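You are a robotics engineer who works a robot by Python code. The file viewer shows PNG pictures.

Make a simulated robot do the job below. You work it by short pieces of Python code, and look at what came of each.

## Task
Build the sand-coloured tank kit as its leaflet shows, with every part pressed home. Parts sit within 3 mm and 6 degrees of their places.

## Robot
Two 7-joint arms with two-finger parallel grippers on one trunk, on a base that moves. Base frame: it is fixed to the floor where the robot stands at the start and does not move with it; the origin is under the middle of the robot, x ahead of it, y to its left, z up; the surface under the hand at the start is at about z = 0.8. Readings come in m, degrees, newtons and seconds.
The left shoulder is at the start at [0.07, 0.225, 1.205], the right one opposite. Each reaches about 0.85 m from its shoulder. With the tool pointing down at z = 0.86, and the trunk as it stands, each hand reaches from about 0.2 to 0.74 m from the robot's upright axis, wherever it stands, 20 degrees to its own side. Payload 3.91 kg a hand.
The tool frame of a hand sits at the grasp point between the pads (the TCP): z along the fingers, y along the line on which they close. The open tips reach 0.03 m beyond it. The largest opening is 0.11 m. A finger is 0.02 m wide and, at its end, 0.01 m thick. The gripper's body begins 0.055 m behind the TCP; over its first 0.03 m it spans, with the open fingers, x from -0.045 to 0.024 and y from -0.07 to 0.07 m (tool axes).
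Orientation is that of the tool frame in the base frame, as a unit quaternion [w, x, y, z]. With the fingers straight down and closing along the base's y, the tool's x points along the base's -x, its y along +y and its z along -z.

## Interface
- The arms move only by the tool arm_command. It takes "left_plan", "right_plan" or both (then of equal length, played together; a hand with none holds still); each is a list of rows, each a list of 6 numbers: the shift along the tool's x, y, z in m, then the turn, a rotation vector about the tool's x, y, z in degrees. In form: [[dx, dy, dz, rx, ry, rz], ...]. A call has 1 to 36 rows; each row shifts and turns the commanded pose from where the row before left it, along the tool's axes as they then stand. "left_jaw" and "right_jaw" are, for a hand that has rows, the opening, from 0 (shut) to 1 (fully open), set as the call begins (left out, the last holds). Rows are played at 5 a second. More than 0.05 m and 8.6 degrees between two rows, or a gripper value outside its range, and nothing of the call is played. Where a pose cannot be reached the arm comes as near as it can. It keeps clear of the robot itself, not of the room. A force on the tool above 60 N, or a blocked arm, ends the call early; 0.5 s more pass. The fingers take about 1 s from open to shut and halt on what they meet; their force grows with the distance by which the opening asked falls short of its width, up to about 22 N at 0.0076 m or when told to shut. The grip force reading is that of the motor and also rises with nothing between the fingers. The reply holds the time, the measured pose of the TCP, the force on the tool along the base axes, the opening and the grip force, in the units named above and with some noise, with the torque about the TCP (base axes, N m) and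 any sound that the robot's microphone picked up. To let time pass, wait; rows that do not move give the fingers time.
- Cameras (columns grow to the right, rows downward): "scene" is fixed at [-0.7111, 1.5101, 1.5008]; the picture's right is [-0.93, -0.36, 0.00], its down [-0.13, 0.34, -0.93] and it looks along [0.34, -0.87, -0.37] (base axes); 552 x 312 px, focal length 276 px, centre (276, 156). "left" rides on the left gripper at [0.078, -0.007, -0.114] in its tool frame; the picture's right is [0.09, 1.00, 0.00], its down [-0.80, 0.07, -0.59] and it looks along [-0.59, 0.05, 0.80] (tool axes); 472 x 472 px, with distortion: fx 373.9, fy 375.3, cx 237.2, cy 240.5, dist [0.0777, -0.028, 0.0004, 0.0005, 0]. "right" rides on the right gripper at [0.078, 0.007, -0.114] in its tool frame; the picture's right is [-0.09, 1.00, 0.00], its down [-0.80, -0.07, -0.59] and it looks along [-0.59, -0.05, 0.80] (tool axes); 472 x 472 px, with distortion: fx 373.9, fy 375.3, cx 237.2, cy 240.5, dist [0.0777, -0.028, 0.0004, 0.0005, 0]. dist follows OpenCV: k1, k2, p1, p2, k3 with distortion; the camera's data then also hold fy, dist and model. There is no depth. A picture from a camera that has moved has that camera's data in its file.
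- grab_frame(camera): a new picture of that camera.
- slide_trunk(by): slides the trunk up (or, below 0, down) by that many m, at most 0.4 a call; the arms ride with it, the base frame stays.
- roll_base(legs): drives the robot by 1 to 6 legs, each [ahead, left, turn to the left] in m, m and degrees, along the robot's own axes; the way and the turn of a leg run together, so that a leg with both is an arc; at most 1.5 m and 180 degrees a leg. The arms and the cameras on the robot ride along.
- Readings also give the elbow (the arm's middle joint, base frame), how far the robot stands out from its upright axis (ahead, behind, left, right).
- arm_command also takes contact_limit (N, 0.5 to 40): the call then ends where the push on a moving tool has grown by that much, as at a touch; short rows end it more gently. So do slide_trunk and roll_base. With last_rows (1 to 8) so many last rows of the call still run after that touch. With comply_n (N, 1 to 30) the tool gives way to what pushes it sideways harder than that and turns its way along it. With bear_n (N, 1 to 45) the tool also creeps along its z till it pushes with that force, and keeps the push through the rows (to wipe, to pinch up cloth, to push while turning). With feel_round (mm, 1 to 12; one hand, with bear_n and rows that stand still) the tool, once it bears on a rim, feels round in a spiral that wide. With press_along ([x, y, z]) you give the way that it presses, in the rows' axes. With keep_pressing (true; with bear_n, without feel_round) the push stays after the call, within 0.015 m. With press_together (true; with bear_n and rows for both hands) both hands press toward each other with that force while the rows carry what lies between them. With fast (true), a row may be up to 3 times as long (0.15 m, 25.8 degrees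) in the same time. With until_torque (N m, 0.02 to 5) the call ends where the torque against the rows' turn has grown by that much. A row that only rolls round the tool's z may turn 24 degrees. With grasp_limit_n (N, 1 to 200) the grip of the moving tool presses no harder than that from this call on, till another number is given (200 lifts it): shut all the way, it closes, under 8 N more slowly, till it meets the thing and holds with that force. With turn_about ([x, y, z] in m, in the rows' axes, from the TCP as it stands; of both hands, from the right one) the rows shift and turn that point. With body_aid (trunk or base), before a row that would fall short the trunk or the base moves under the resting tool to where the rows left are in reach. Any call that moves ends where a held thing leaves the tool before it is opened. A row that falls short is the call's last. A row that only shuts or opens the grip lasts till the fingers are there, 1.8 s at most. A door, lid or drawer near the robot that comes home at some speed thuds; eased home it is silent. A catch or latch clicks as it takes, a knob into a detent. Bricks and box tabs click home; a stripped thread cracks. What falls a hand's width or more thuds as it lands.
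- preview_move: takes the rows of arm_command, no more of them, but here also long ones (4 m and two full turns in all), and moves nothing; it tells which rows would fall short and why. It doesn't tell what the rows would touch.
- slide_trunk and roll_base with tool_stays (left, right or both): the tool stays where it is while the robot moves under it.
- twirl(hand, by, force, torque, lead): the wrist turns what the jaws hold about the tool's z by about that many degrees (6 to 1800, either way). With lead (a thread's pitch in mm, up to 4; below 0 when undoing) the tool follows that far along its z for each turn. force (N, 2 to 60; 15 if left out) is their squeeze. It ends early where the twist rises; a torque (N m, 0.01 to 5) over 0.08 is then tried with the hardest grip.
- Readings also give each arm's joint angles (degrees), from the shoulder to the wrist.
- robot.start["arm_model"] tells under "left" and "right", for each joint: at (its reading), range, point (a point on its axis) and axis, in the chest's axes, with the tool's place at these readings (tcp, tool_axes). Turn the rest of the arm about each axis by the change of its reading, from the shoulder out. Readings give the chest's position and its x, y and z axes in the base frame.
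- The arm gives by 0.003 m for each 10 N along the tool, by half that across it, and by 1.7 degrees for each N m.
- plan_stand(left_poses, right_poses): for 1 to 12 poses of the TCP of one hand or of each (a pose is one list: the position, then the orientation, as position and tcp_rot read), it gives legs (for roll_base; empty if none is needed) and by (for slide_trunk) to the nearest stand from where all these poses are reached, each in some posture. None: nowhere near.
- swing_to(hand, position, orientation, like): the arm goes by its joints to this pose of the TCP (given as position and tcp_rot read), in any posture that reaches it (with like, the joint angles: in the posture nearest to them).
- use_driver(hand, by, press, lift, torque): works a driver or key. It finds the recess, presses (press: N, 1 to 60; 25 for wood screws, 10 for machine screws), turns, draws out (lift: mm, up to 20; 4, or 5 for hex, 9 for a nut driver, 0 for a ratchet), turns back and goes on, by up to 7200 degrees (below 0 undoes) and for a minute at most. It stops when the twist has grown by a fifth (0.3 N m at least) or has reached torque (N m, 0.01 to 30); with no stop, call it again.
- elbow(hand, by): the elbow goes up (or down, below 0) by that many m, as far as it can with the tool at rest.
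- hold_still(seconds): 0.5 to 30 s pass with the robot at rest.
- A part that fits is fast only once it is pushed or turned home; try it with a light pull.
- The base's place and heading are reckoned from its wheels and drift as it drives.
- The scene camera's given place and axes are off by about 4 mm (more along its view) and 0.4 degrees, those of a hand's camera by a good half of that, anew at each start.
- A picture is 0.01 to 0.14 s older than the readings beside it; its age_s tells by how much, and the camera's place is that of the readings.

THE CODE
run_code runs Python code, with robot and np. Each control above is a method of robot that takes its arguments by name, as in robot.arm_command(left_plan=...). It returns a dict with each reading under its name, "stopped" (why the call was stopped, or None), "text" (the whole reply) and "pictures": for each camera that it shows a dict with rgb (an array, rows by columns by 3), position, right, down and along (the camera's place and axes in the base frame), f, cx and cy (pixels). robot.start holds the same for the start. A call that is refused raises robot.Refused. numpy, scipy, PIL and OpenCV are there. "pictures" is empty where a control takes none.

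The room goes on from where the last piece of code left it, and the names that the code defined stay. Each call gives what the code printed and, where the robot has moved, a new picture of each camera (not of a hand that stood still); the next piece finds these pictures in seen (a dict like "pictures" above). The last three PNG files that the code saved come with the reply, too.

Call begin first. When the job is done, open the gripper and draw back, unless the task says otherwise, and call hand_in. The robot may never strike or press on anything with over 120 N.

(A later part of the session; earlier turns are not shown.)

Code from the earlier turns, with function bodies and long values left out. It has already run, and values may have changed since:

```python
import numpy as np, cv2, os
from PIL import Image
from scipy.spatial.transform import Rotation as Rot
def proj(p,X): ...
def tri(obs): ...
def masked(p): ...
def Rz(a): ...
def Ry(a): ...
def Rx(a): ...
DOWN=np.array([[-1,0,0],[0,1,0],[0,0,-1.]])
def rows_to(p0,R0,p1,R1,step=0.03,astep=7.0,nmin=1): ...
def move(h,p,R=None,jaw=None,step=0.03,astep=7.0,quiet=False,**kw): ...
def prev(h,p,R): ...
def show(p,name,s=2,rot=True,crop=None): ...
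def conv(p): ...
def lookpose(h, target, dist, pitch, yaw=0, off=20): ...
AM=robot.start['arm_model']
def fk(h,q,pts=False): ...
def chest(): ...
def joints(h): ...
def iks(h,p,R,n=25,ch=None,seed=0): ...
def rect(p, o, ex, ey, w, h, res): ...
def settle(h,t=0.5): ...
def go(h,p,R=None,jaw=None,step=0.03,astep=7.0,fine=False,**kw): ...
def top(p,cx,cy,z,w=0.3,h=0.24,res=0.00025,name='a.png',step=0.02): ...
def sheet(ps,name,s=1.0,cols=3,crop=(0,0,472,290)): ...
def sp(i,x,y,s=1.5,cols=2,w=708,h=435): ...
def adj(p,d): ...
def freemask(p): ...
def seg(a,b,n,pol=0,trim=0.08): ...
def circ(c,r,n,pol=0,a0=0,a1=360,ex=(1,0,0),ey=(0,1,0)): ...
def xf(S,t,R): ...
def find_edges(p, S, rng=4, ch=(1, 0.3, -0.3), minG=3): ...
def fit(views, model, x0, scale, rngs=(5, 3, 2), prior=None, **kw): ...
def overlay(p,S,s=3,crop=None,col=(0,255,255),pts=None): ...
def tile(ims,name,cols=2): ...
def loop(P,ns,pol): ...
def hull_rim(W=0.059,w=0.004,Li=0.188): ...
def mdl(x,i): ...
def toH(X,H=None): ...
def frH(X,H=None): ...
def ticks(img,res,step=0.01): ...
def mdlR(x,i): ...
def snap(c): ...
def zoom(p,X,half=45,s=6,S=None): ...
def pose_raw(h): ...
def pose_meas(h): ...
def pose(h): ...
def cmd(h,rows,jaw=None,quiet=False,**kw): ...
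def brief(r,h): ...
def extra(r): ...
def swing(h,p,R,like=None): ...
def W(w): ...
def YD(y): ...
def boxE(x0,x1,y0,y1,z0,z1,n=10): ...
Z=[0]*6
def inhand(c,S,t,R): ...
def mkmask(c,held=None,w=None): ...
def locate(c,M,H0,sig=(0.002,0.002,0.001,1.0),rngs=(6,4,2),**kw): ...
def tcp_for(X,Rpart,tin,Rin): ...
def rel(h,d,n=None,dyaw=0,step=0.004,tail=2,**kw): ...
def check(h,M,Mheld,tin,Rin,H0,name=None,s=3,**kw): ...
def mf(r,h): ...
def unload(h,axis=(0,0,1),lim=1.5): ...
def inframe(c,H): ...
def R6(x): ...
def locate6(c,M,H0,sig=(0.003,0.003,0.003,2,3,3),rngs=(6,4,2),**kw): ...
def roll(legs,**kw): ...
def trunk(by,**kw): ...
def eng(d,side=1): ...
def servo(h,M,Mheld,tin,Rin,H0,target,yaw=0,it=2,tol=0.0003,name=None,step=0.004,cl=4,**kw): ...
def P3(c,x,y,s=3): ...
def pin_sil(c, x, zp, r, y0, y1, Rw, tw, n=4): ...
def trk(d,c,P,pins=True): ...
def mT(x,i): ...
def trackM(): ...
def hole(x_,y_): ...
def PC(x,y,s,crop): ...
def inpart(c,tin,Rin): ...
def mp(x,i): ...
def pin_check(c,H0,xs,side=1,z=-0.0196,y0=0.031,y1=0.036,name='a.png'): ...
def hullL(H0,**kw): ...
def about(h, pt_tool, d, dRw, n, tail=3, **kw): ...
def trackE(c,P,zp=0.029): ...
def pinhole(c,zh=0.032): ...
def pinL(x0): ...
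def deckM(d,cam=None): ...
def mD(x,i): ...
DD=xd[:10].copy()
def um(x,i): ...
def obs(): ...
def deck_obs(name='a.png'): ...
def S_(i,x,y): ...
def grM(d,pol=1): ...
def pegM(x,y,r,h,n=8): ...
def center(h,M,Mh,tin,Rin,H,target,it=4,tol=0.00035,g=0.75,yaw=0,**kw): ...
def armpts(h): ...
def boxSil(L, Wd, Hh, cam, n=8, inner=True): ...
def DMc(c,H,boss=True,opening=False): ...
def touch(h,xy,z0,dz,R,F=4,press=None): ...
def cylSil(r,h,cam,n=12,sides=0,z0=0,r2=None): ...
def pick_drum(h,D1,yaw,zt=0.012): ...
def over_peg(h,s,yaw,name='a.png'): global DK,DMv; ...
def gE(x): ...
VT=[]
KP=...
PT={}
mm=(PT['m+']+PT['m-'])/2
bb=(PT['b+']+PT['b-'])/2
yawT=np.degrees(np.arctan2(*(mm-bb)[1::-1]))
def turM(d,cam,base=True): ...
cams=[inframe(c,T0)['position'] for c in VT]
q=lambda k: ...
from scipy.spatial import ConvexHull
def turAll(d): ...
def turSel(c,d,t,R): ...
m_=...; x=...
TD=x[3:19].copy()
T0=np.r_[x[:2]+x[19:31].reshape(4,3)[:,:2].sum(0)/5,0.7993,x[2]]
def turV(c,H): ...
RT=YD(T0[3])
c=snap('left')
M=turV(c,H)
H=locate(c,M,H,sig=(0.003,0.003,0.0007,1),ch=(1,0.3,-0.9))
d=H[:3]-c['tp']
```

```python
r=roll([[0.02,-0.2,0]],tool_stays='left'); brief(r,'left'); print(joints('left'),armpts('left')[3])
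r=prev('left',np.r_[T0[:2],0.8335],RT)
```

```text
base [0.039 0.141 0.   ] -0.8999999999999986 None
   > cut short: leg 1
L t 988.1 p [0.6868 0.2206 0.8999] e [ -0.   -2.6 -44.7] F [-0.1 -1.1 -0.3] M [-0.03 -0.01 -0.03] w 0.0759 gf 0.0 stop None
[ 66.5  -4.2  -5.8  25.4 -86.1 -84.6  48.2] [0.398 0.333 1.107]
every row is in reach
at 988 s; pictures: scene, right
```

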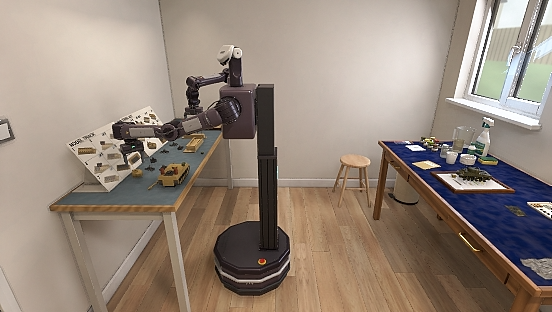

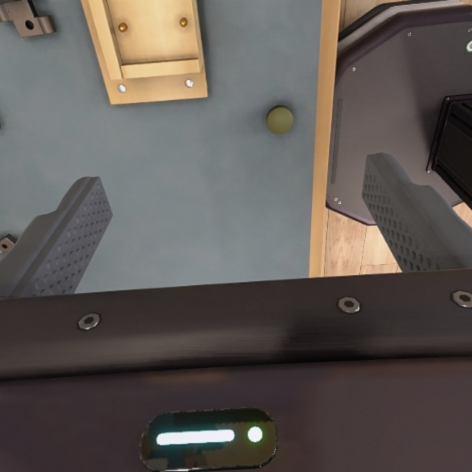

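```python
print(armpts('left'))
print(AM['left']['range'])
for tgt,R_ in [(np.r_[T0[:2],0.8335],RT),(np.array([0.448,0.26,0.903]),YD(-90.5))]:
    for o in iks('left',tgt,R_,n=14): print(round(o[0],1),np.round(o[1]),np.round(o[2],3))
    print()
sc=snap('scene'); Image.fromarray(sc['rgb']).crop((60,60,280,220)).resize((1320,960),Image.LANCZOS).save('a.png')
```

```text
[[0.115 0.29  1.208]
 [0.116 0.36  1.208]
 [0.198 0.352 1.172]
 [0.398 0.333 1.107]
 [0.681 0.3   1.096]
 [0.678 0.225 1.091]
 [0.68  0.223 1.036]]
[[-66.0, 170.0], [-23.0, 147.0], [-147.0, 147.0], [2.0, 144.0], [-84.0, 84.0], [-115.0, 115.0], [-172.0, 172.0]]
17.3 [ 56.  -6.  -7.  32. -52. -87.  17.] [0.373 0.325 1.056]
5.6 [  88.   -9. -141.   28.  -57.   42.   97.] [0.409 0.298 1.18 ]

18.7 [ 109.   34. -121.  116.  -65.    6.   80.] [0.366 0.509 1.284]
at 988 s; pictures: a.png
```

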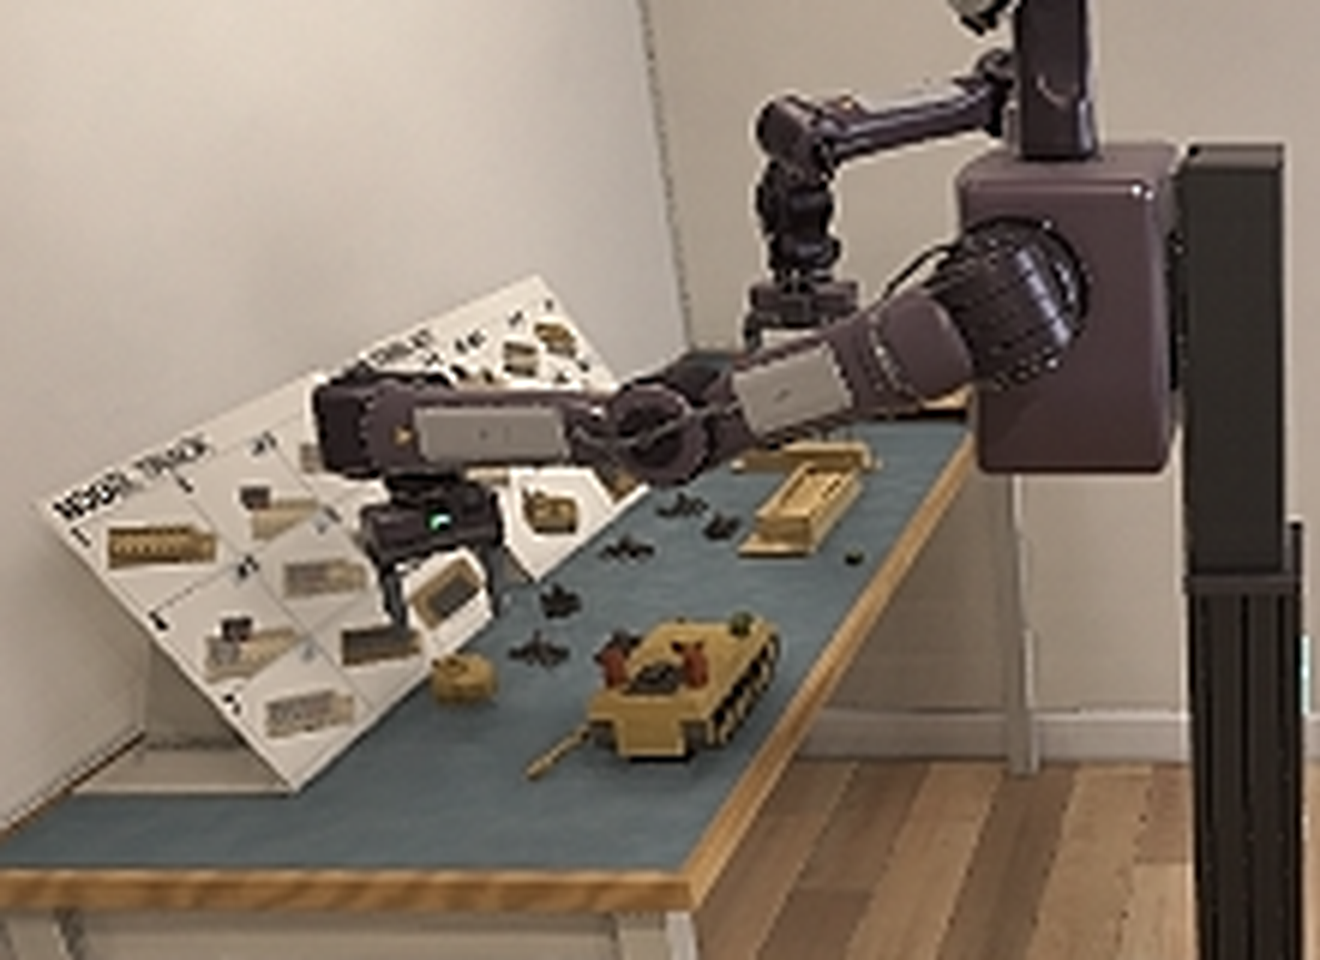

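```python
r=go('left',np.array([0.62,0.27,1.0]),YD(-45),step=0.02); print(joints('left'))
r=go('left',np.array([0.56,0.33,1.06]),YD(-45),step=0.02); print(joints('left'))
if joints('left')[2]>-90:
    o=[o for o in iks('left',np.array([0.54,0.33,1.06]),YD(-45),n=14) if o[1][2]<-90]; print(o)
    r=swing('left',np.array([0.54,0.33,1.06]),YD(-45),like=o[0][1])
print(armpts('left'))
```

```text
L t 989.2 p [0.6834 0.2232 0.9039] e [ -0.1  -2.5 -44.7] F [-1.  -0.1 -0.5] M [ 0.    0.   -0.02] w 0.0759 gf 0.1 stop None
   > left hand out of reach, approached as far as the arm can: row 1 (row 1: the arm would meet the robot's body; short by 0.014 m and 0.0 degrees)
[ 62.7  -7.3   7.1  30.2 -86.  -97.9  44.8]
L t 989.5 p [0.6833 0.2232 0.9036] e [ -0.1  -2.5 -44.7] F [ 0.4 -0.4 -0.4] M [ 0.    0.01 -0.01] w 0.0759 gf 0.0 stop None
   > left hand out of reach, approached as far as the arm can: row 1 (row 1: the arm would meet the robot's body; short by 0.018 m and 0.0 degrees)
[ 62.7  -7.3   7.1  30.1 -86.  -97.9  44.7]
[(np.float64(12.82452298424235), array([ 134.18397044,   33.65537985, -130.01506644,  100.46672975,  -71.17547702,   32.73420924,  105.13157215]), array([0.31272505, 0.51042823, 1.37963228]))]
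L t 994.8 p [0.5398 0.3295 1.0608] e [ -0.2   0.2 -45.3] F [0.2 0.5 0.6] M [-0.01  0.01  0.05] w 0.0759 gf 0.0 stop None
[131.9, 34.7, -126.3, 100.2, -74.4, 31.0, 104.2]
[[0.114 0.291 1.208]
 [0.115 0.361 1.208]
 [0.171 0.411 1.258]
 [0.315 0.515 1.371]
 [0.503 0.308 1.315]
 [0.537 0.327 1.251]
 [0.537 0.328 1.196]]
at 995 s; pictures: scene, left
```

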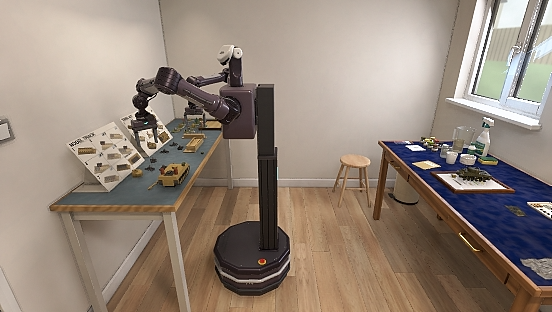

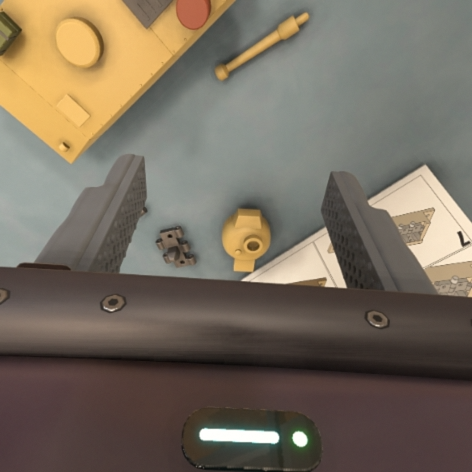

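```python
r=roll([[0.06,-0.07,0]])
r=go('left',np.r_[T0[:2]+[-0.01,0.01],0.95],RT,step=0.02); print(joints('left'))
r=go('left',np.r_[T0[:2],0.885],RT,step=0.008,contact_limit=5,fine=True); print(joints('left'))
c=snap('left'); mkmask(c); H=locate(c,turV(c,T0),T0,sig=(0.005,0.005,0.0007,1),rngs=(10,6,3,2),ch=(1,0.3,-0.9)); d=H[:3]-c['tp']; print(np.round(d*1000,2))
overlay(c,xf(turV(c,H),H[:3],Rz(H[3])),3).save('a.png')
```

```text
base [0.097 0.07  0.   ] -0.5 None
L t 998.7 p [0.6798 0.2263 0.9505] e [ -0.1   0.  -44.8] F [ 0.5 -0.5  0.7] M [0.   0.   0.01] w 0.0759 gf 0.1 stop None
[ 111.6   21.4 -126.7   77.   -66.4   25.7  100.3]
L t 1003.8 p [0.6906 0.2159 0.8846] e [ -0.    0.2 -44.7] F [0.4 0.1 0.4] M [ 0.01 -0.    0.  ] w 0.0759 gf 0.0 stop None
[ 101.9   17.8 -125.6   69.3  -63.6   21.5   98.7]
n 93 med res 0.16
located [  0.687    0.2203   0.7991 -44.2328]
[ -2.85   4.09 -85.3 ]
at 1004 s; pictures: scene, right, left, a.png
```

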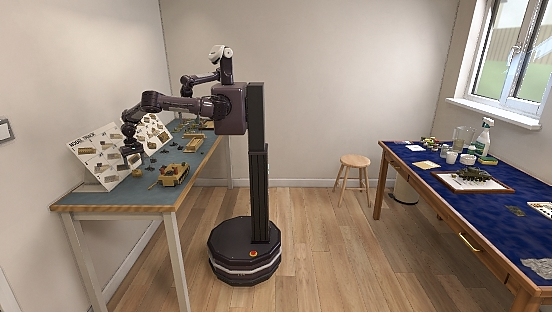

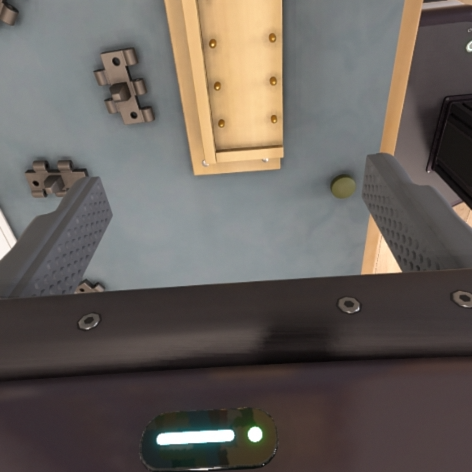

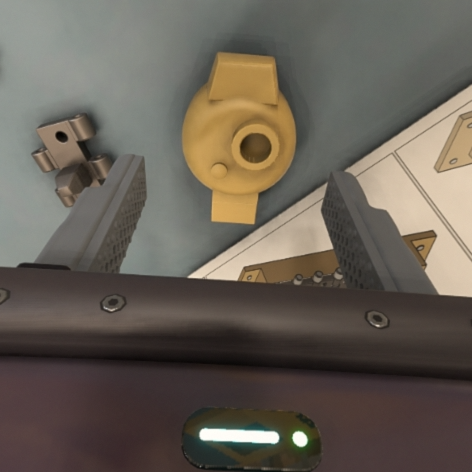

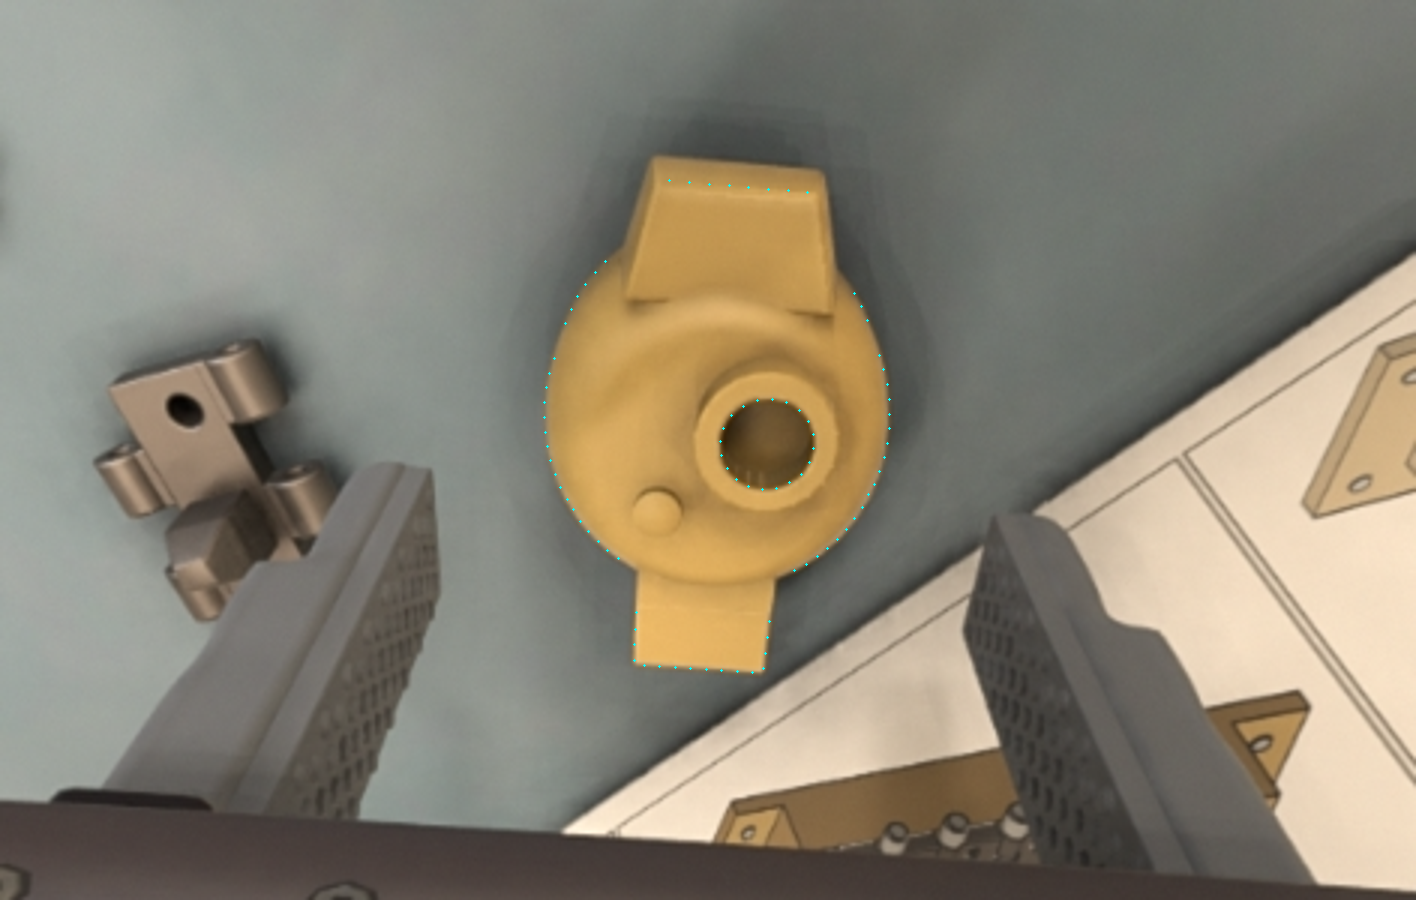

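```python
r=rel('left',(d[0],d[1],-0.005),dyaw=H[3]-T0[3],step=0.003,contact_limit=4)
r=rel('left',(0,0,0.8328-pose('left')[0][2]),step=0.004,contact_limit=4)
c=snap('left'); mkmask(c); M=turV(c,H); H=locate(c,M,H,sig=(0.003,0.003,0.0007,1),ch=(1,0.3,-0.9)); d=H[:3]-c['tp']; print(np.round(d*1000,2))
if np.linalg.norm(d[:2])>0.0006: r=rel('left',(d[0]*.9,d[1]*.9,0),step=0.002,contact_limit=3,tail=3)
r=cmd('left',[Z]*7,jaw=0)
c=snap('left'); mkmask(c); M=turV(c,H); H=locate(c,M,H,sig=(0.003,0.003,0.0007,1),ch=(1,0.3,-0.9))
tin=c['tR'].T@(H[:3]-c['tp']); Rin=c['tR'].T@Rz(H[3]); print(np.round(tin*1000,2),Rot.from_matrix(DOWN@Rin).as_euler('xyz',degrees=True))
overlay(c,xf(M,H[:3],Rz(H[3])),3).save('a.png'); CT=c
```

```text
L t 1005.0 p [0.6877 0.22   0.8795] e [ -0.1   0.3 -44.4] F [ 0.4 -0.3  0.6] M [-0.    0.02  0.02] w 0.0759 gf 0.0 stop None
L t 1008.0 p [0.6877 0.2193 0.8327] e [ -0.1   0.3 -44.4] F [ 0.2 -0.4 -0.5] M [ 0.01  0.03 -0.02] w 0.0759 gf 0.0 stop None
n 79 med res 0.23
located [  0.6877   0.2193   0.8001 -44.7435]
[ -0.22   0.43 -33.21]
L t 1010.2 p [0.6876 0.2194 0.8329] e [ -0.1   0.3 -44.4] F [ 0.7 -0.5  0.9] M [0.03 0.07 0.01] w 0.0572 gf 22.1 stop None
n 62 med res 0.19
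located [  0.6872   0.2195   0.7999 -44.6708]
[ 0.52  0.18 33.69] [ 0.15317452 -0.22559021 -0.32558113]
at 1010 s; pictures: scene, left, a.png
```

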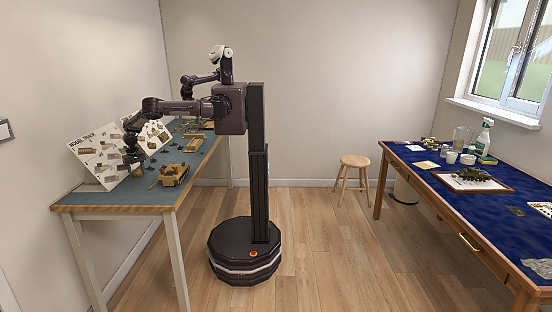

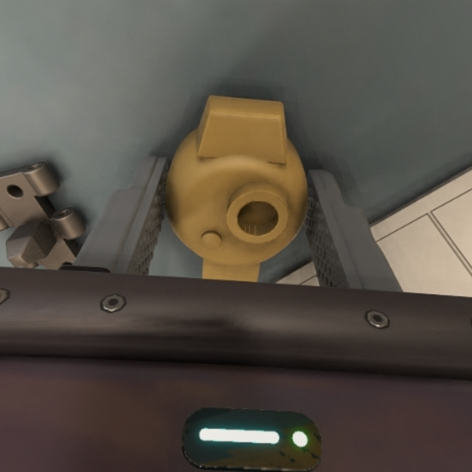

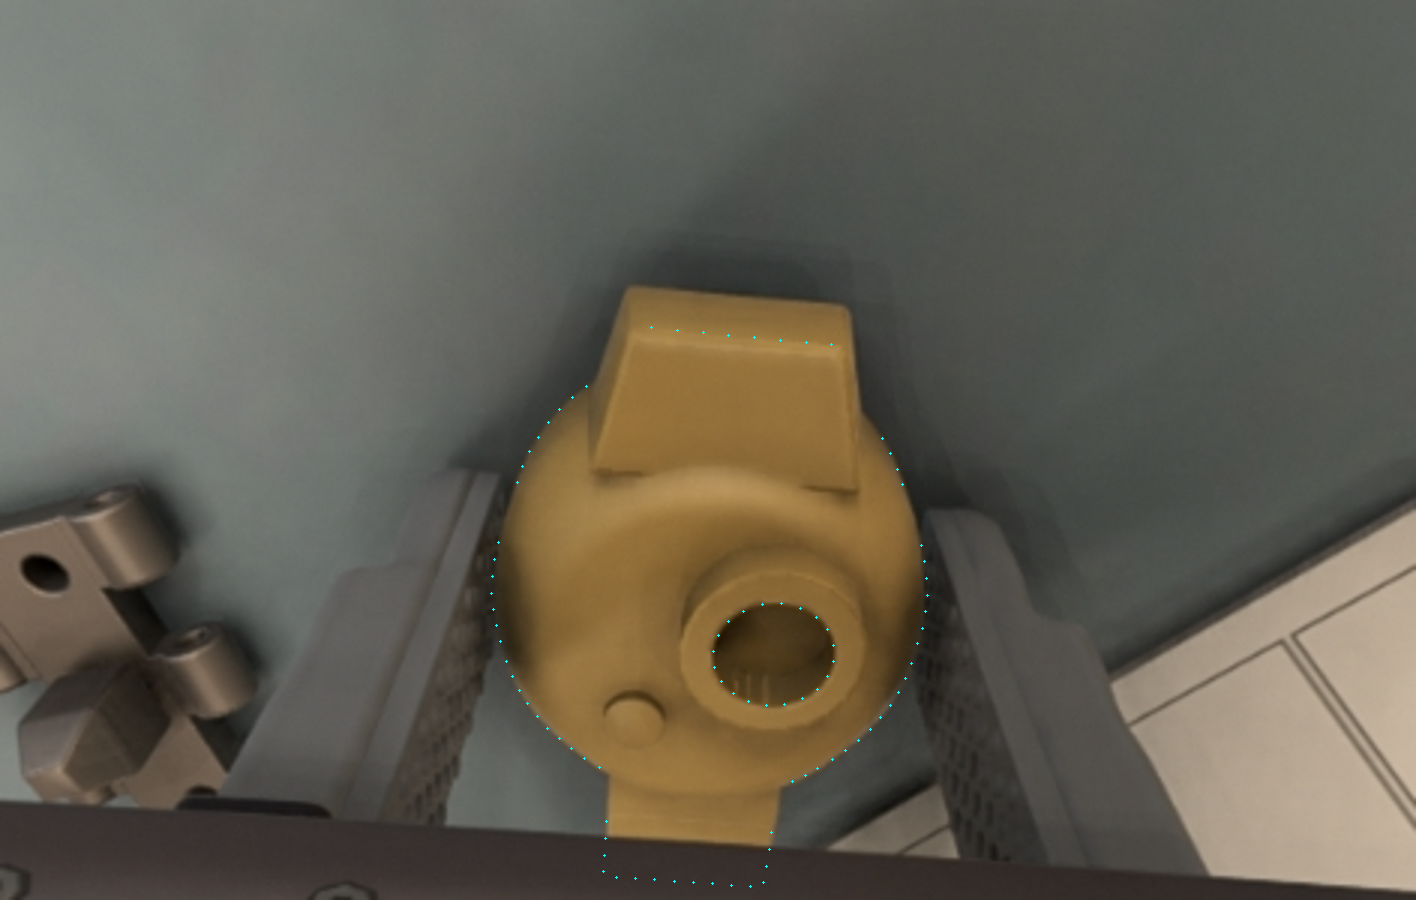

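```python
r=rel('left',(-0.01,0.005,0.05),step=0.008,contact_limit=8)
r=go('left',np.array([0.64,0.24,0.98]),RT,step=0.02)
c=snap('left'); mkmask(c); t0=c['tp']+c['tR']@tin; y0=Rot.from_matrix(c['tR']@Rin).as_euler('xyz',degrees=True)[2]
H=np.r_[t0,y0]; H=locate(c,turV(c,H),H,sig=(0.002,0.002,0.0005,1),ch=(1,0.3,-0.9)); print(np.round(c['tR'].T@(H[:3]-c['tp'])*1000,2),H[3]-y0)
MT=np.vstack([turAll(TD),boxE(-0.041,0,-0.016,0.016,0.008,0.025,3)])
BOSS=np.array([DD[7],0,DD[3]])
DK=np.array([0.448,0.377,0.8492,-90.5])
pp,RR=tcp_for(frH(BOSS+[0,0,0.045],DK),Rz(DK[3]),tin,Rin)
r=go('left',np.r_[pp[:2]+[0,0.075],0.985],RR,step=0.02)
c=snap('left'); DMv=DMc(c,DK)
X,e,DK,c=check('left',DMv,MT,tin,Rin,DK,'b.png',sig=(0.005,0.005,0.001,1),rngs=(12,8,4,2))
pp,RR=tcp_for(frH(BOSS+[0,0,0.035],DK),Rz(DK[3]),tin,Rin)
r=go('left',np.r_[pp[:2],0.985],RR,step=0.02)
r=go('left',pp,RR,step=0.008,contact_limit=5)
c=snap('left'); DMv=np.vstack([DMc(c,DK,boss=False),seg((0.071,-0.023,DD[3]+0.002),(0.071,0.023,DD[3]+0.002),20,-1,0.03)])
X,e,DK,c=check('left',DMv,MT,tin,Rin,DK,'a.png',sig=(0.003,0.003,0.001,1),rngs=(6,4,2))
```

```text
L t 1013.1 p [0.676  0.2254 0.882 ] e [ -0.1   0.1 -44.3] F [ 0.2  0.6 -0.3] M [-0.02  0.02  0.02] w 0.0572 gf 21.7 stop None
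L t 1014.9 p [0.6413 0.2385 0.981 ] e [ -0.1  -0.  -44.8] F [ 0.   0.1 -0.5] M [ 0.01 -0.    0.01] w 0.0572 gf 21.9 stop None
n 60 med res 0.21
located [  0.6419   0.2388   0.9484 -44.4097]
[ 0.54  0.24 33.74] 0.7059935530564516
L t 1017.8 p [0.4453 0.3393 0.9861] e [ -0.2   0.2 -90. ] F [ 0.7 -0.3  0. ] M [-0.02 -0.    0.01] w 0.0572 gf 22.0 stop None
n 61 med res 0.34
located [  0.4469   0.3779   0.8528 -90.2335]
part in frame [ 37.67  -1.01 100.03] [-0.07  0.   -0.01]
L t 1019.3 p [0.4465 0.2647 0.9846] e [ -0.1   0.2 -90. ] F [ 0.2 -0.4  0.6] M [-0.01  0.   -0.01] w 0.0572 gf 22.1 stop None
L t 1021.5 p [0.4468 0.2647 0.9417] e [ -0.1   0.2 -90. ] F [-0.6  0.1 -0.7] M [-0.01  0.01 -0.02] w 0.0572 gf 22.3 stop None
n 54 med res 0.07
located [  0.4476   0.3776   0.8504 -90.4521]
part in frame [112.26   0.59  58.34] [ 0.08 -0.05  0.19]
at 1022 s; pictures: scene, left, b.png, a.png
```

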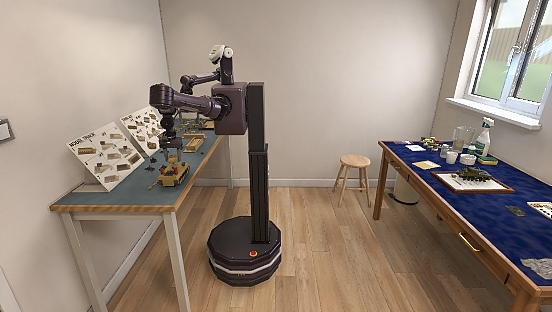

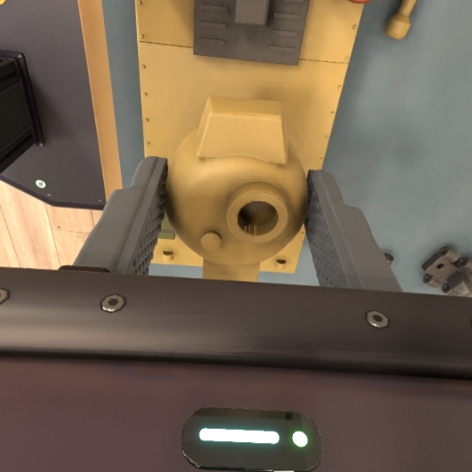

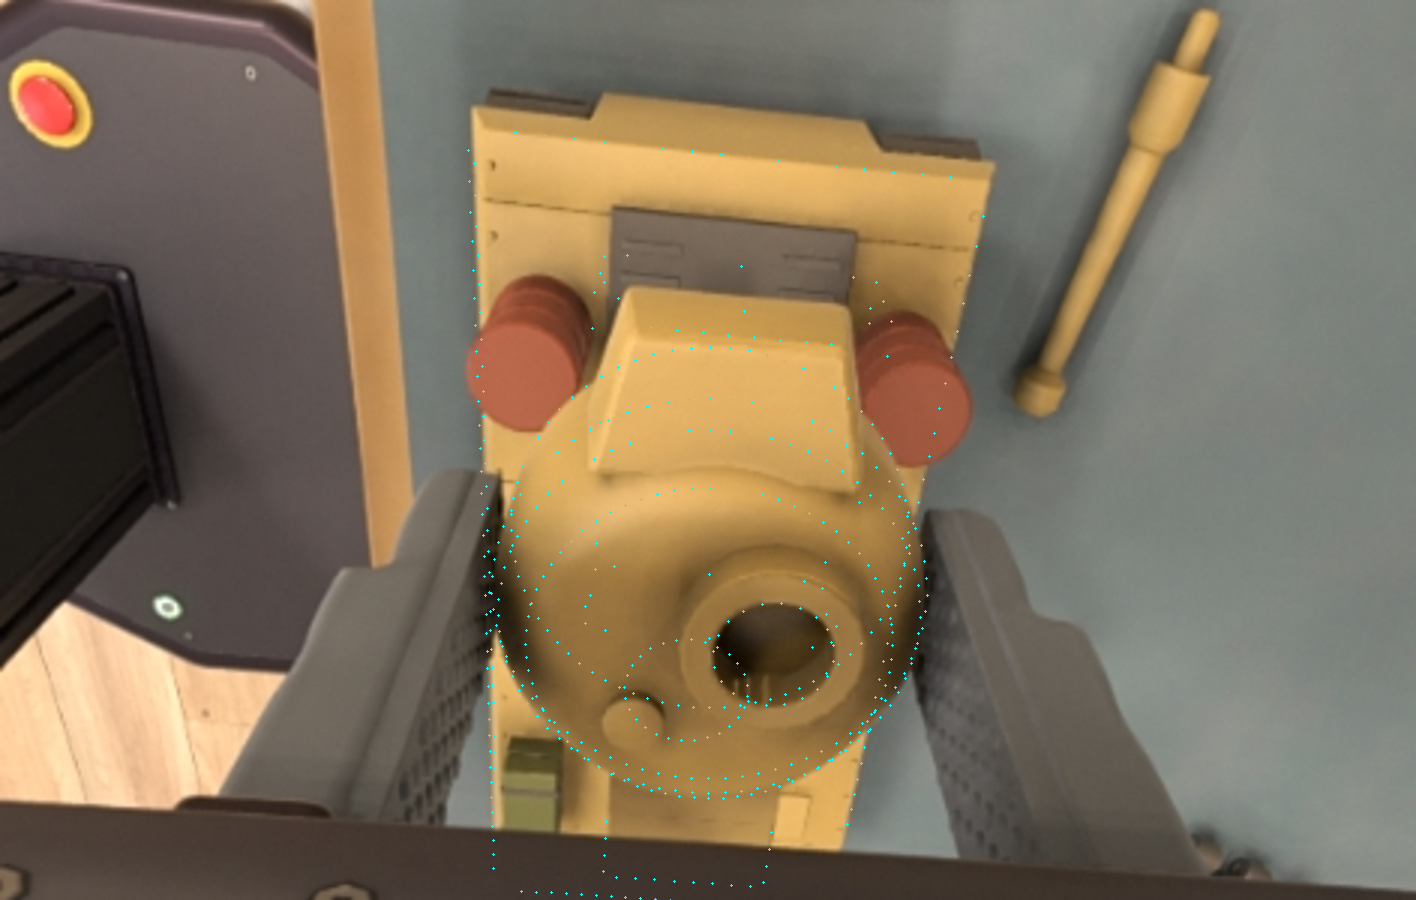

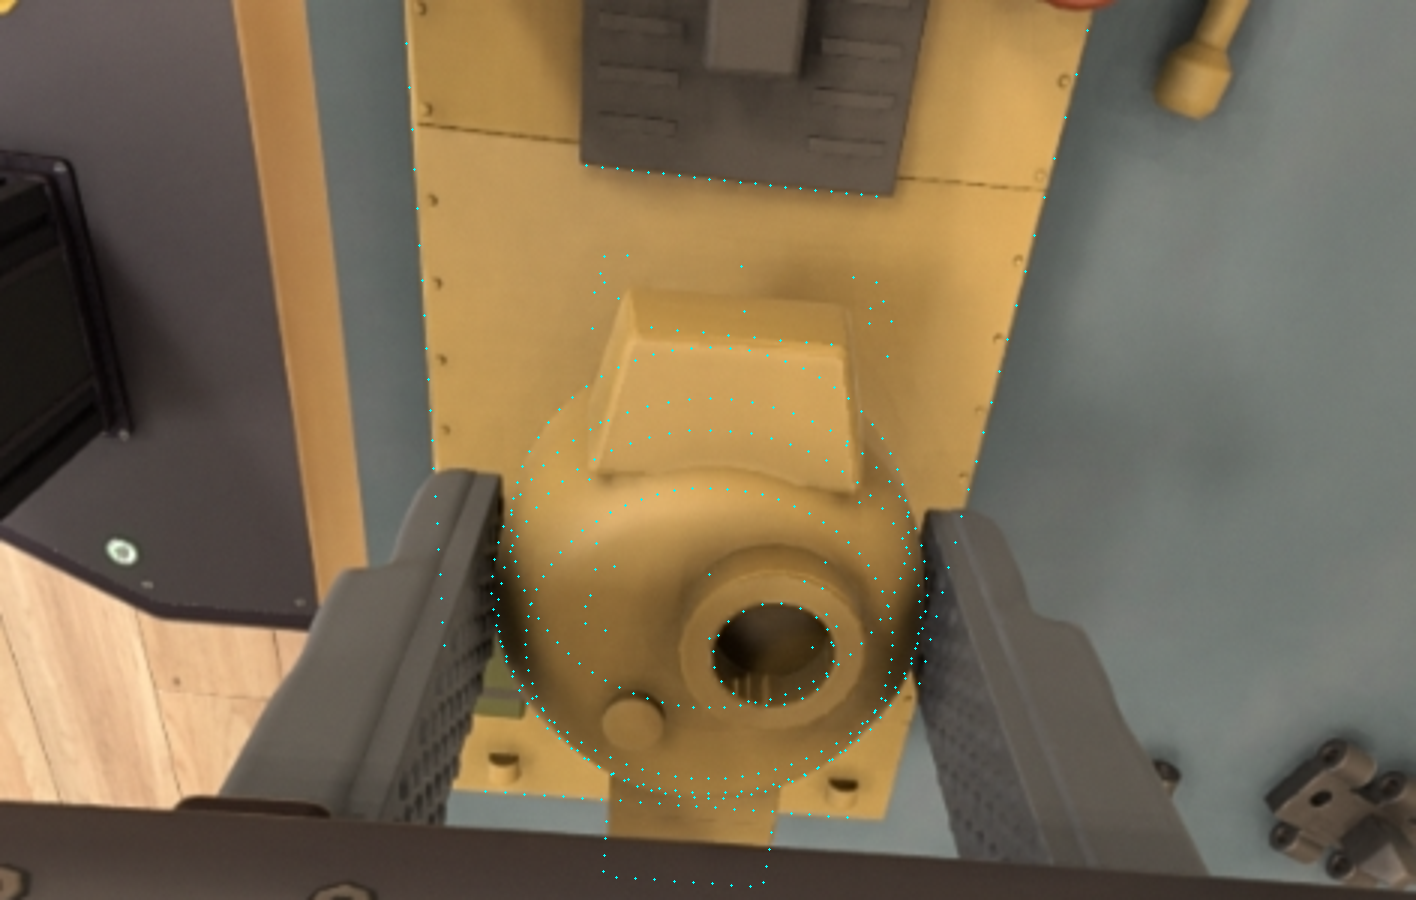

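```python
Rin=Rin@Rz(0.7)
X,e,DK,c=center('left',DMv,MT,tin,Rin,DK,BOSS+[0,0,0.016],it=4,sig=(0.002,0.002,0.002,1),rngs=(5,3,2))
r=rel('left',(0,0,-0.0175),step=0.001,contact_limit=4)
X,e,DK,c=check('left',DMv,MT,tin,Rin,DK,None,sig=(0.002,0.002,0.002,1),rngs=(5,3,2))
overlay(c,xf(DMv,DK[:3],Rz(DK[3])),3).save('a.png')
```

```text
n 54 med res 0.06
located [  0.4476   0.3776   0.8504 -90.4497]
part in frame [112.26   0.59  58.34] [ 0.08 -0.05  0.89]
L t 1023.9 p [0.4469 0.2642 0.9192] e [ -0.1   0.2 -90.6] F [-0.3 -0.4 -0.2] M [-0.04 -0.01  0.02] w 0.0572 gf 21.7 stop None
n 48 med res 0.08
located [  0.4484   0.3782   0.8486 -90.6544]
part in frame [113.07   0.48  36.96] [-0.04 -0.    0.47]
L t 1024.9 p [0.4466 0.2645 0.919 ] e [ -0.2   0.2 -91. ] F [ 0.   0.  -0.1] M [-0.01  0.03  0.01] w 0.0572 gf 21.8 stop None
n 47 med res 0.08
located [  0.4481   0.3775   0.8489 -90.5776]
part in frame [112.66  -0.48  36.88] [-0.02 -0.03 -0.03]
L t 1025.9 p [0.4466 0.264  0.9186] e [ -0.2   0.2 -91. ] F [0.3 0.7 0.2] M [ 0.03 -0.    0.01] w 0.0572 gf 22.5 stop None
n 47 med res 0.07
located [  0.4467   0.3772   0.8485 -90.6316]
part in frame [113.03  -0.46  36.33] [-0.06 -0.   -0.03]
L t 1026.9 p [0.447  0.2639 0.9189] e [ -0.2   0.2 -91. ] F [ 0.6 -0.3 -0.5] M [-0.   -0.01  0.01] w 0.0572 gf 22.2 stop None
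n 48 med res 0.08
located [  0.4482   0.3777   0.8493 -90.6673]
part in frame [113.41   0.54  36.67] [-0.05  0.08 -0.07]
L t 1031.1 p [0.4471 0.2636 0.9022] e [ -0.1   0.3 -91. ] F [-0.8  0.2 -0.6] M [ 0.07 -0.05  0.04] w 0.0572 gf 22.5 stop stopped in row 18 (left hand): the force on the tool changed by as much as was asked; the commanded pose now lies on the row's line, as far along as the tool got
   > heard: snap
   > stopped in row 18 (left hand): the force on the tool changed by as much as was asked; the commanded pose now lies on the row's line, as far along as the tool got
n 47 med res 0.1
located [  0.4479   0.3768   0.848  -90.5449]
part in frame [112.45   0.05  20.24] [ 0.    0.11 -0.04]
at 1031 s; pictures: scene, left, a.png
```

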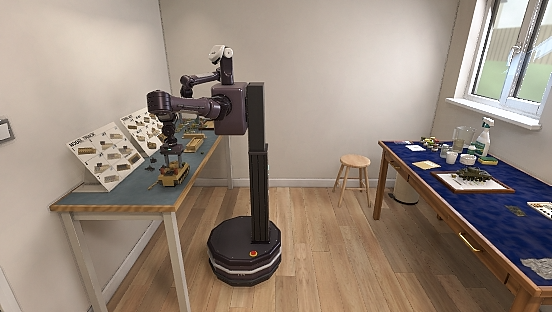

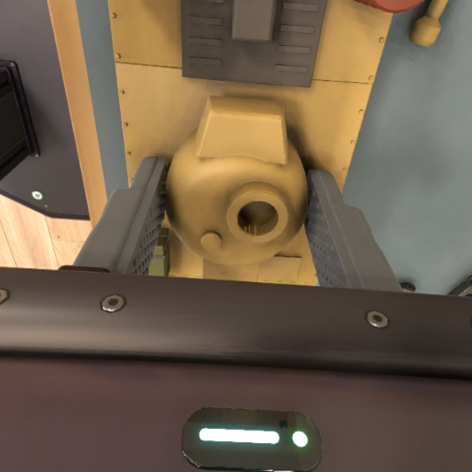

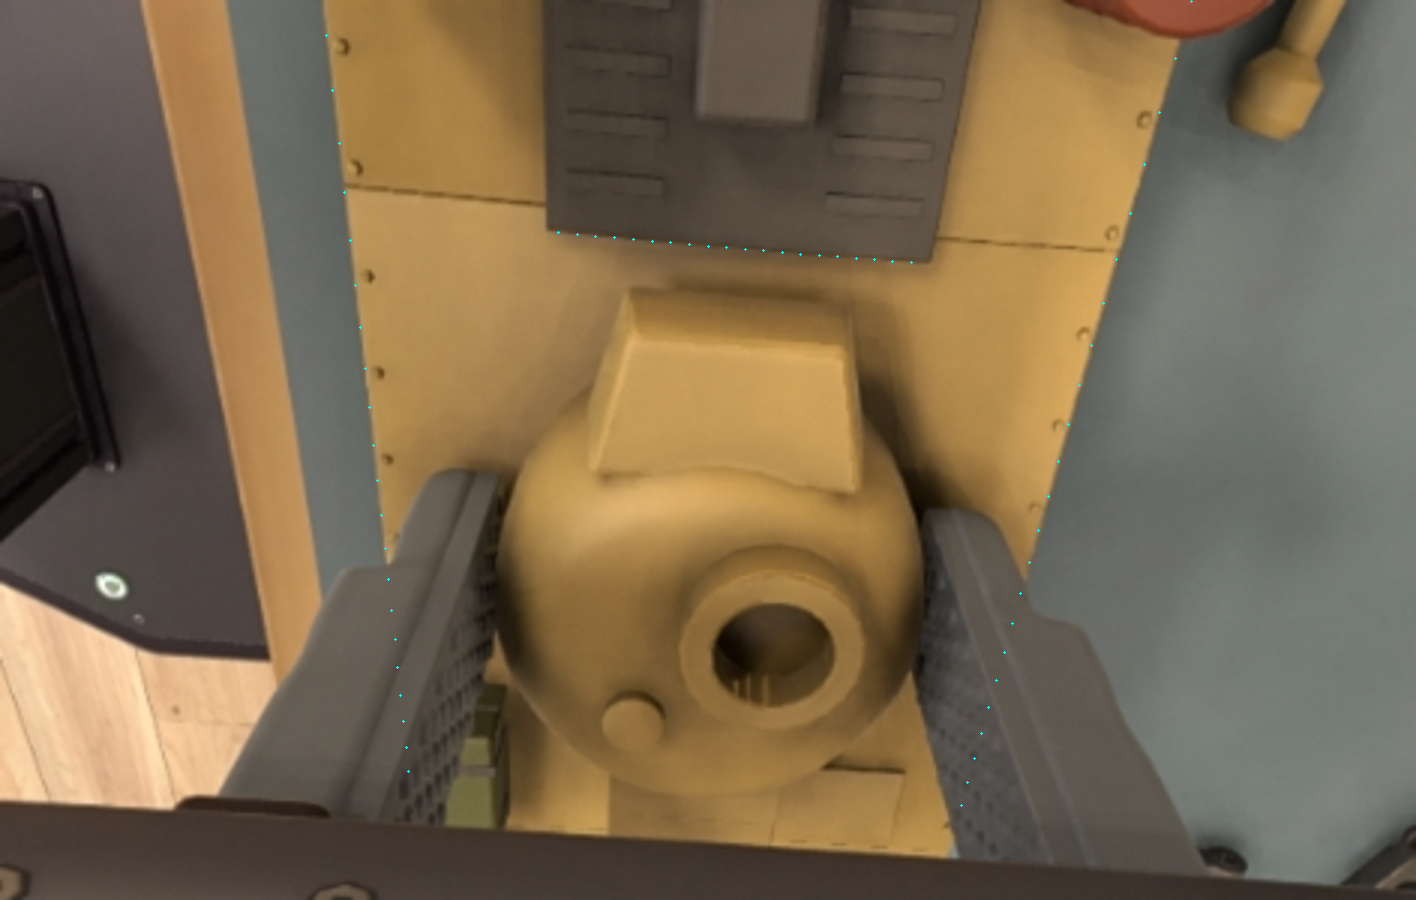

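```python
r=cmd('left',[Z]*8,bear_n=10)
r=unload('left')
r=cmd('left',[Z]*5,jaw=W(0.072))
r=rel('left',(0,0,0.07),step=0.008,contact_limit=5)
VBa=[]
BC=np.array([0.545,0.355,0.806])
for tgt,yaw,pitch,dist,off in [(BC,-98,0,0.27,22),(BC,-150,10,0.26,18),(BC+[0,0.01,0],-98,28,0.24,20)]:
    p,R=lookpose('left',tgt,dist,pitch,yaw,off=off)
    print(np.round(p,3))
    r=go('left',np.r_[p[:2],max(p[2],0.96)],R,jaw=1)
    if p[2]<0.96: r=go('left',np.r_[p[:2],max(p[2],0.935)],R,contact_limit=6)
    VBa.append(snap('left'))
print(joints('left'))
sheet(VBa,'a.png',1.5,2)
```

```text
L t 1032.9 p [0.4471 0.2633 0.9021] e [ -0.1   0.3 -91. ] F [-1.2  2.8  8.6] M [0.03 0.06 0.06] w 0.0572 gf 21.7 stop None
L t 1033.8 p [0.4479 0.2628 0.9016] e [ -0.1   0.2 -91. ] F [-1.  -0.6  1.4] M [ 0.04 -0.   -0.02] w 0.0572 gf 22.3 stop None
L t 1035.4 p [0.4479 0.263  0.902 ] e [ -0.2   0.3 -91. ] F [ 0.2 -0.2 -0.4] M [ 0.   -0.04  0.03] w 0.072 gf 0.1 stop None
L t 1039.0 p [0.4475 0.2629 0.9718] e [ -0.2   0.3 -91. ] F [ 0.1 -0.  -0.3] M [ 0.01 -0.01 -0.01] w 0.072 gf 0.1 stop None
[0.555 0.377 0.942]
L t 1041.5 p [0.5559 0.3768 0.9604] e [ -0.2  -0.1 -98.2] F [-0.2 -0.   0.6] M [-0.   -0.01  0.  ] w 0.11 gf 0.1 stop None
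L t 1042.8 p [0.555  0.377  0.9419] e [  0.2  -0.1 -98.1] F [0.7 0.1 0.9] M [ 0.   -0.02 -0.02] w 0.11 gf 0.0 stop None
[0.571 0.362 0.937]
L t 1044.9 p [0.5705 0.3606 0.9606] e [  -0.2  -10.  -149.8] F [ 0.3 -1.  -0.8] M [-0.04  0.   -0.01] w 0.11 gf 0.1 stop None
L t 1046.4 p [0.5702 0.3616 0.9368] e [   0.  -10. -150.] F [-0.1 -0.2 -0.3] M [-0.01  0.    0.  ] w 0.11 gf 0.1 stop None
[0.56  0.419 0.903]
L t 1048.6 p [0.56   0.4195 0.9596] e [ -0.1 -28.2 -98. ] F [-0.1 -0.5 -1.2] M [-0.03 -0.01  0.  ] w 0.11 gf 0.1 stop None
L t 1050.1 p [0.5587 0.4215 0.935 ] e [  0.2 -27.6 -98.2] F [-0.3 -0.7  0.3] M [0.01 0.02 0.02] w 0.11 gf 0.0 stop None
[ 114.5   70.5 -127.5   91.6  -68.4   34.5   14.4]
at 1050 s; pictures: scene, left, a.png
```

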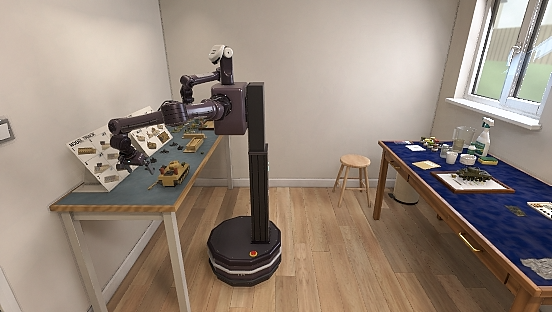

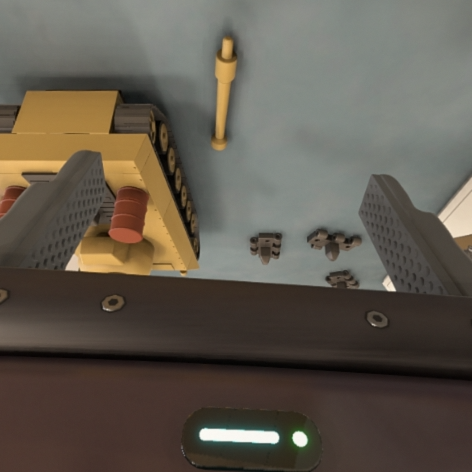

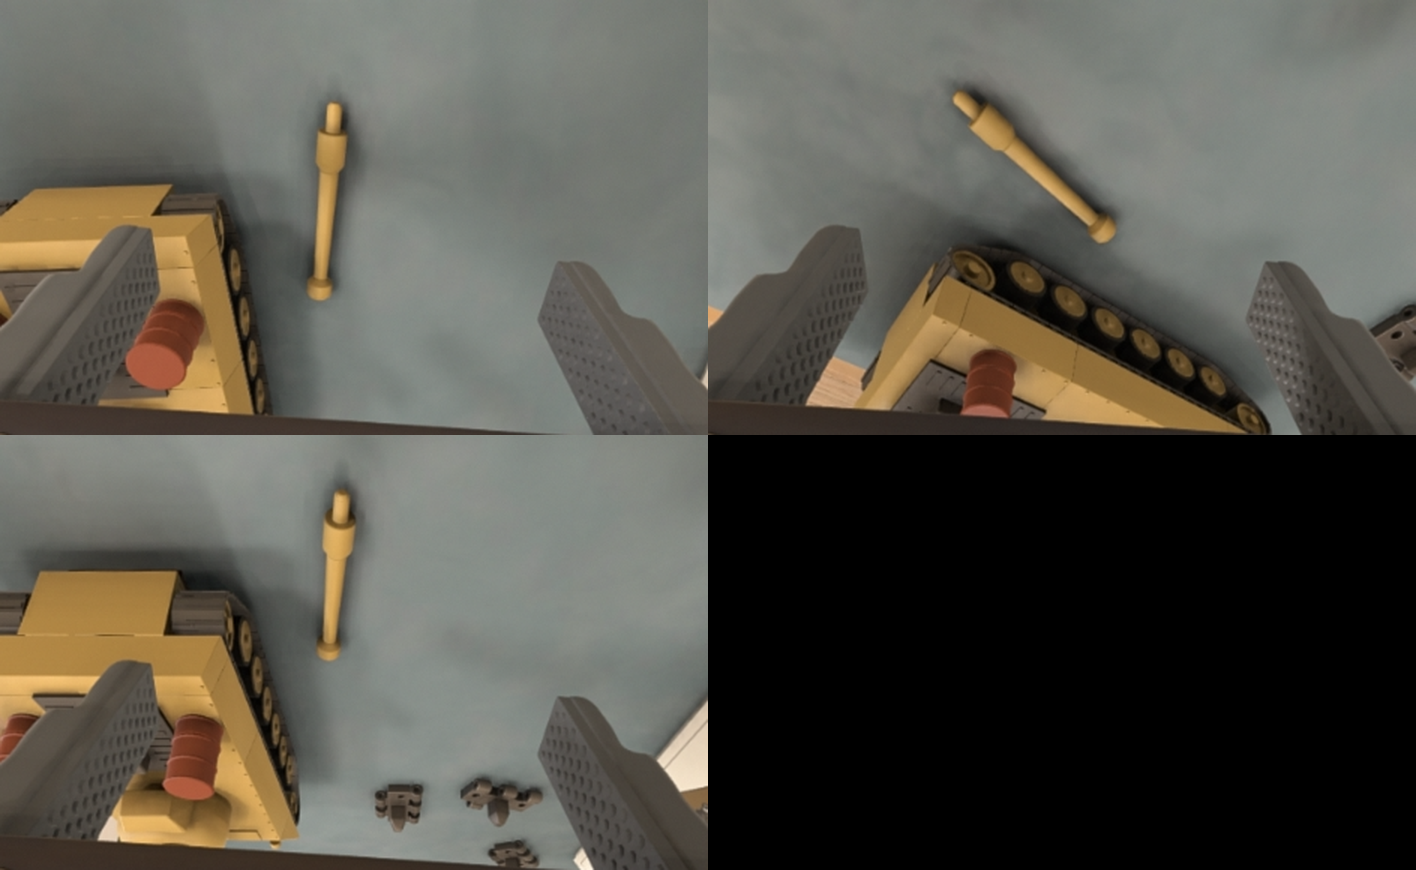

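```python
def xs(cam,x0,x1,r0,r1,n):
    v=np.array([0,cam[1],cam[2]]); v/=np.linalg.norm(v); s=np.cross([1,0,0],v)
    return np.vstack([seg(s*r0+[x0,0,0],s*r1+[x1,0,0],n,1,0.12),seg(-s*r0+[x0,0,0],-s*r1+[x1,0,0],n,-1,0.12)])
def xc(cam,x,r,near,n=7,pol=1,sp_=65):
    # arc of the end circle; near=+1: the half towards the camera
    a=np.degrees(np.arctan2(cam[2],cam[1]))+(0 if near>0 else 180)
    return circ((x,0,0),r,n,pol,a-sp_,a+sp_+2*sp_/(n-1),ex=(0,1,0),ey=(0,0,1))
def barM(d,cam):
    lp,rp,lc,rc,rs0,rs1,lm,L,rm=d
    S=[xs(cam,-lp+0.002,-0.003,rp,rp,5),xs(cam,0.001,lc,rc,rc,6),xs(cam,lc+0.007,lm-0.005,rs0,rs1,16),xs(cam,lm+0.001,L-0.002,rm,rm,3)]
    S.append(xc(cam,-lp,rp*0.6,-1 if cam[0]<-lp else 1,5,0,45)); S.append(xc(cam,L,rm*0.72,-1 if cam[0]>L else 1,5,0,45))
    S.append(xc(cam,0,rc,1,7,0))
    return np.vstack(S)
Xp,res=tri([(VBa[0],)+sp(0,334,105),(VBa[1],)+sp(1,957,95),(VBa[2],)+sp(2,342,494)]); print(Xp,res)
Xm,res=tri([(VBa[0],)+sp(0,319,296),(VBa[1],)+sp(1,1109,235),(VBa[2],)+sp(2,329,655)]); print(Xm,res,np.linalg.norm(Xm-Xp))
for c in VBa: mkmask(c,w=0.11)
ax=(Xm-Xp)/np.linalg.norm(Xm-Xp); yb=np.degrees(np.arctan2(ax[1],ax[0]))
BA=np.array([0.012,0.0032,0.016,0.0066,0.0042,0.0037,0.075,0.083,0.006])
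def RBa(x): return Rz(x[2])@Ry(x[3])
def oBa(x): return np.r_[x[:2],0.7993+x[7]]
x=np.r_[(Xp+ax*0.012)[:2],yb,0.5,BA,np.zeros(4)]
cams=[RBa(x).T@(c['position']-oBa(x)) for c in VBa]
def m_(x,i): return VBa[i],xf(barM(x[4:13],cams[i]),oBa(x)+np.r_[np.r_[0,0,x[13:17]].reshape(3,2)[i],0],RBa(x))
x=fit(3,m_,x,[.001,.001,.3,.3]+[.001]*13,(5,3,2),prior=lambda x:np.r_[x[13:]/0.001*0.5,(x[4:13]-BA)/0.003*0.3,(x[3]-np.degrees((x[7]-x[12])/0.07))*3],ch=(1,0.3,-0.9))
print(np.round(x[:4],4),np.round(x[4:]*1000,1)); XB=x.copy(); BA=x[4:13].copy()
tile([zoom(c,oBa(x)+RBa(x)[:,0]*0.035,75,6,m_(x,i)[1]) for i,c in enumerate(VBa[:2])],'a.png',2)
```

```text
[0.54820245 0.3999142  0.80462676] [array([-0.6,  0.5]), array([-0.3, -0.7]), array([0.4, 0.2])]
[0.53367151 0.31172017 0.80620792] [array([-0.4,  0.5]), array([-0.2, -0.8]), array([0.1, 0.2])] 0.08939706396945546
n 245 med res 0.09
[  0.5471   0.3905 -99.798   -0.001 ] [10.4  3.  16.   6.   4.   3.1 75.1 79.6  5.9 -0.6 -0.6 -0.8  0.3]
at 1050 s; pictures: a.png
```

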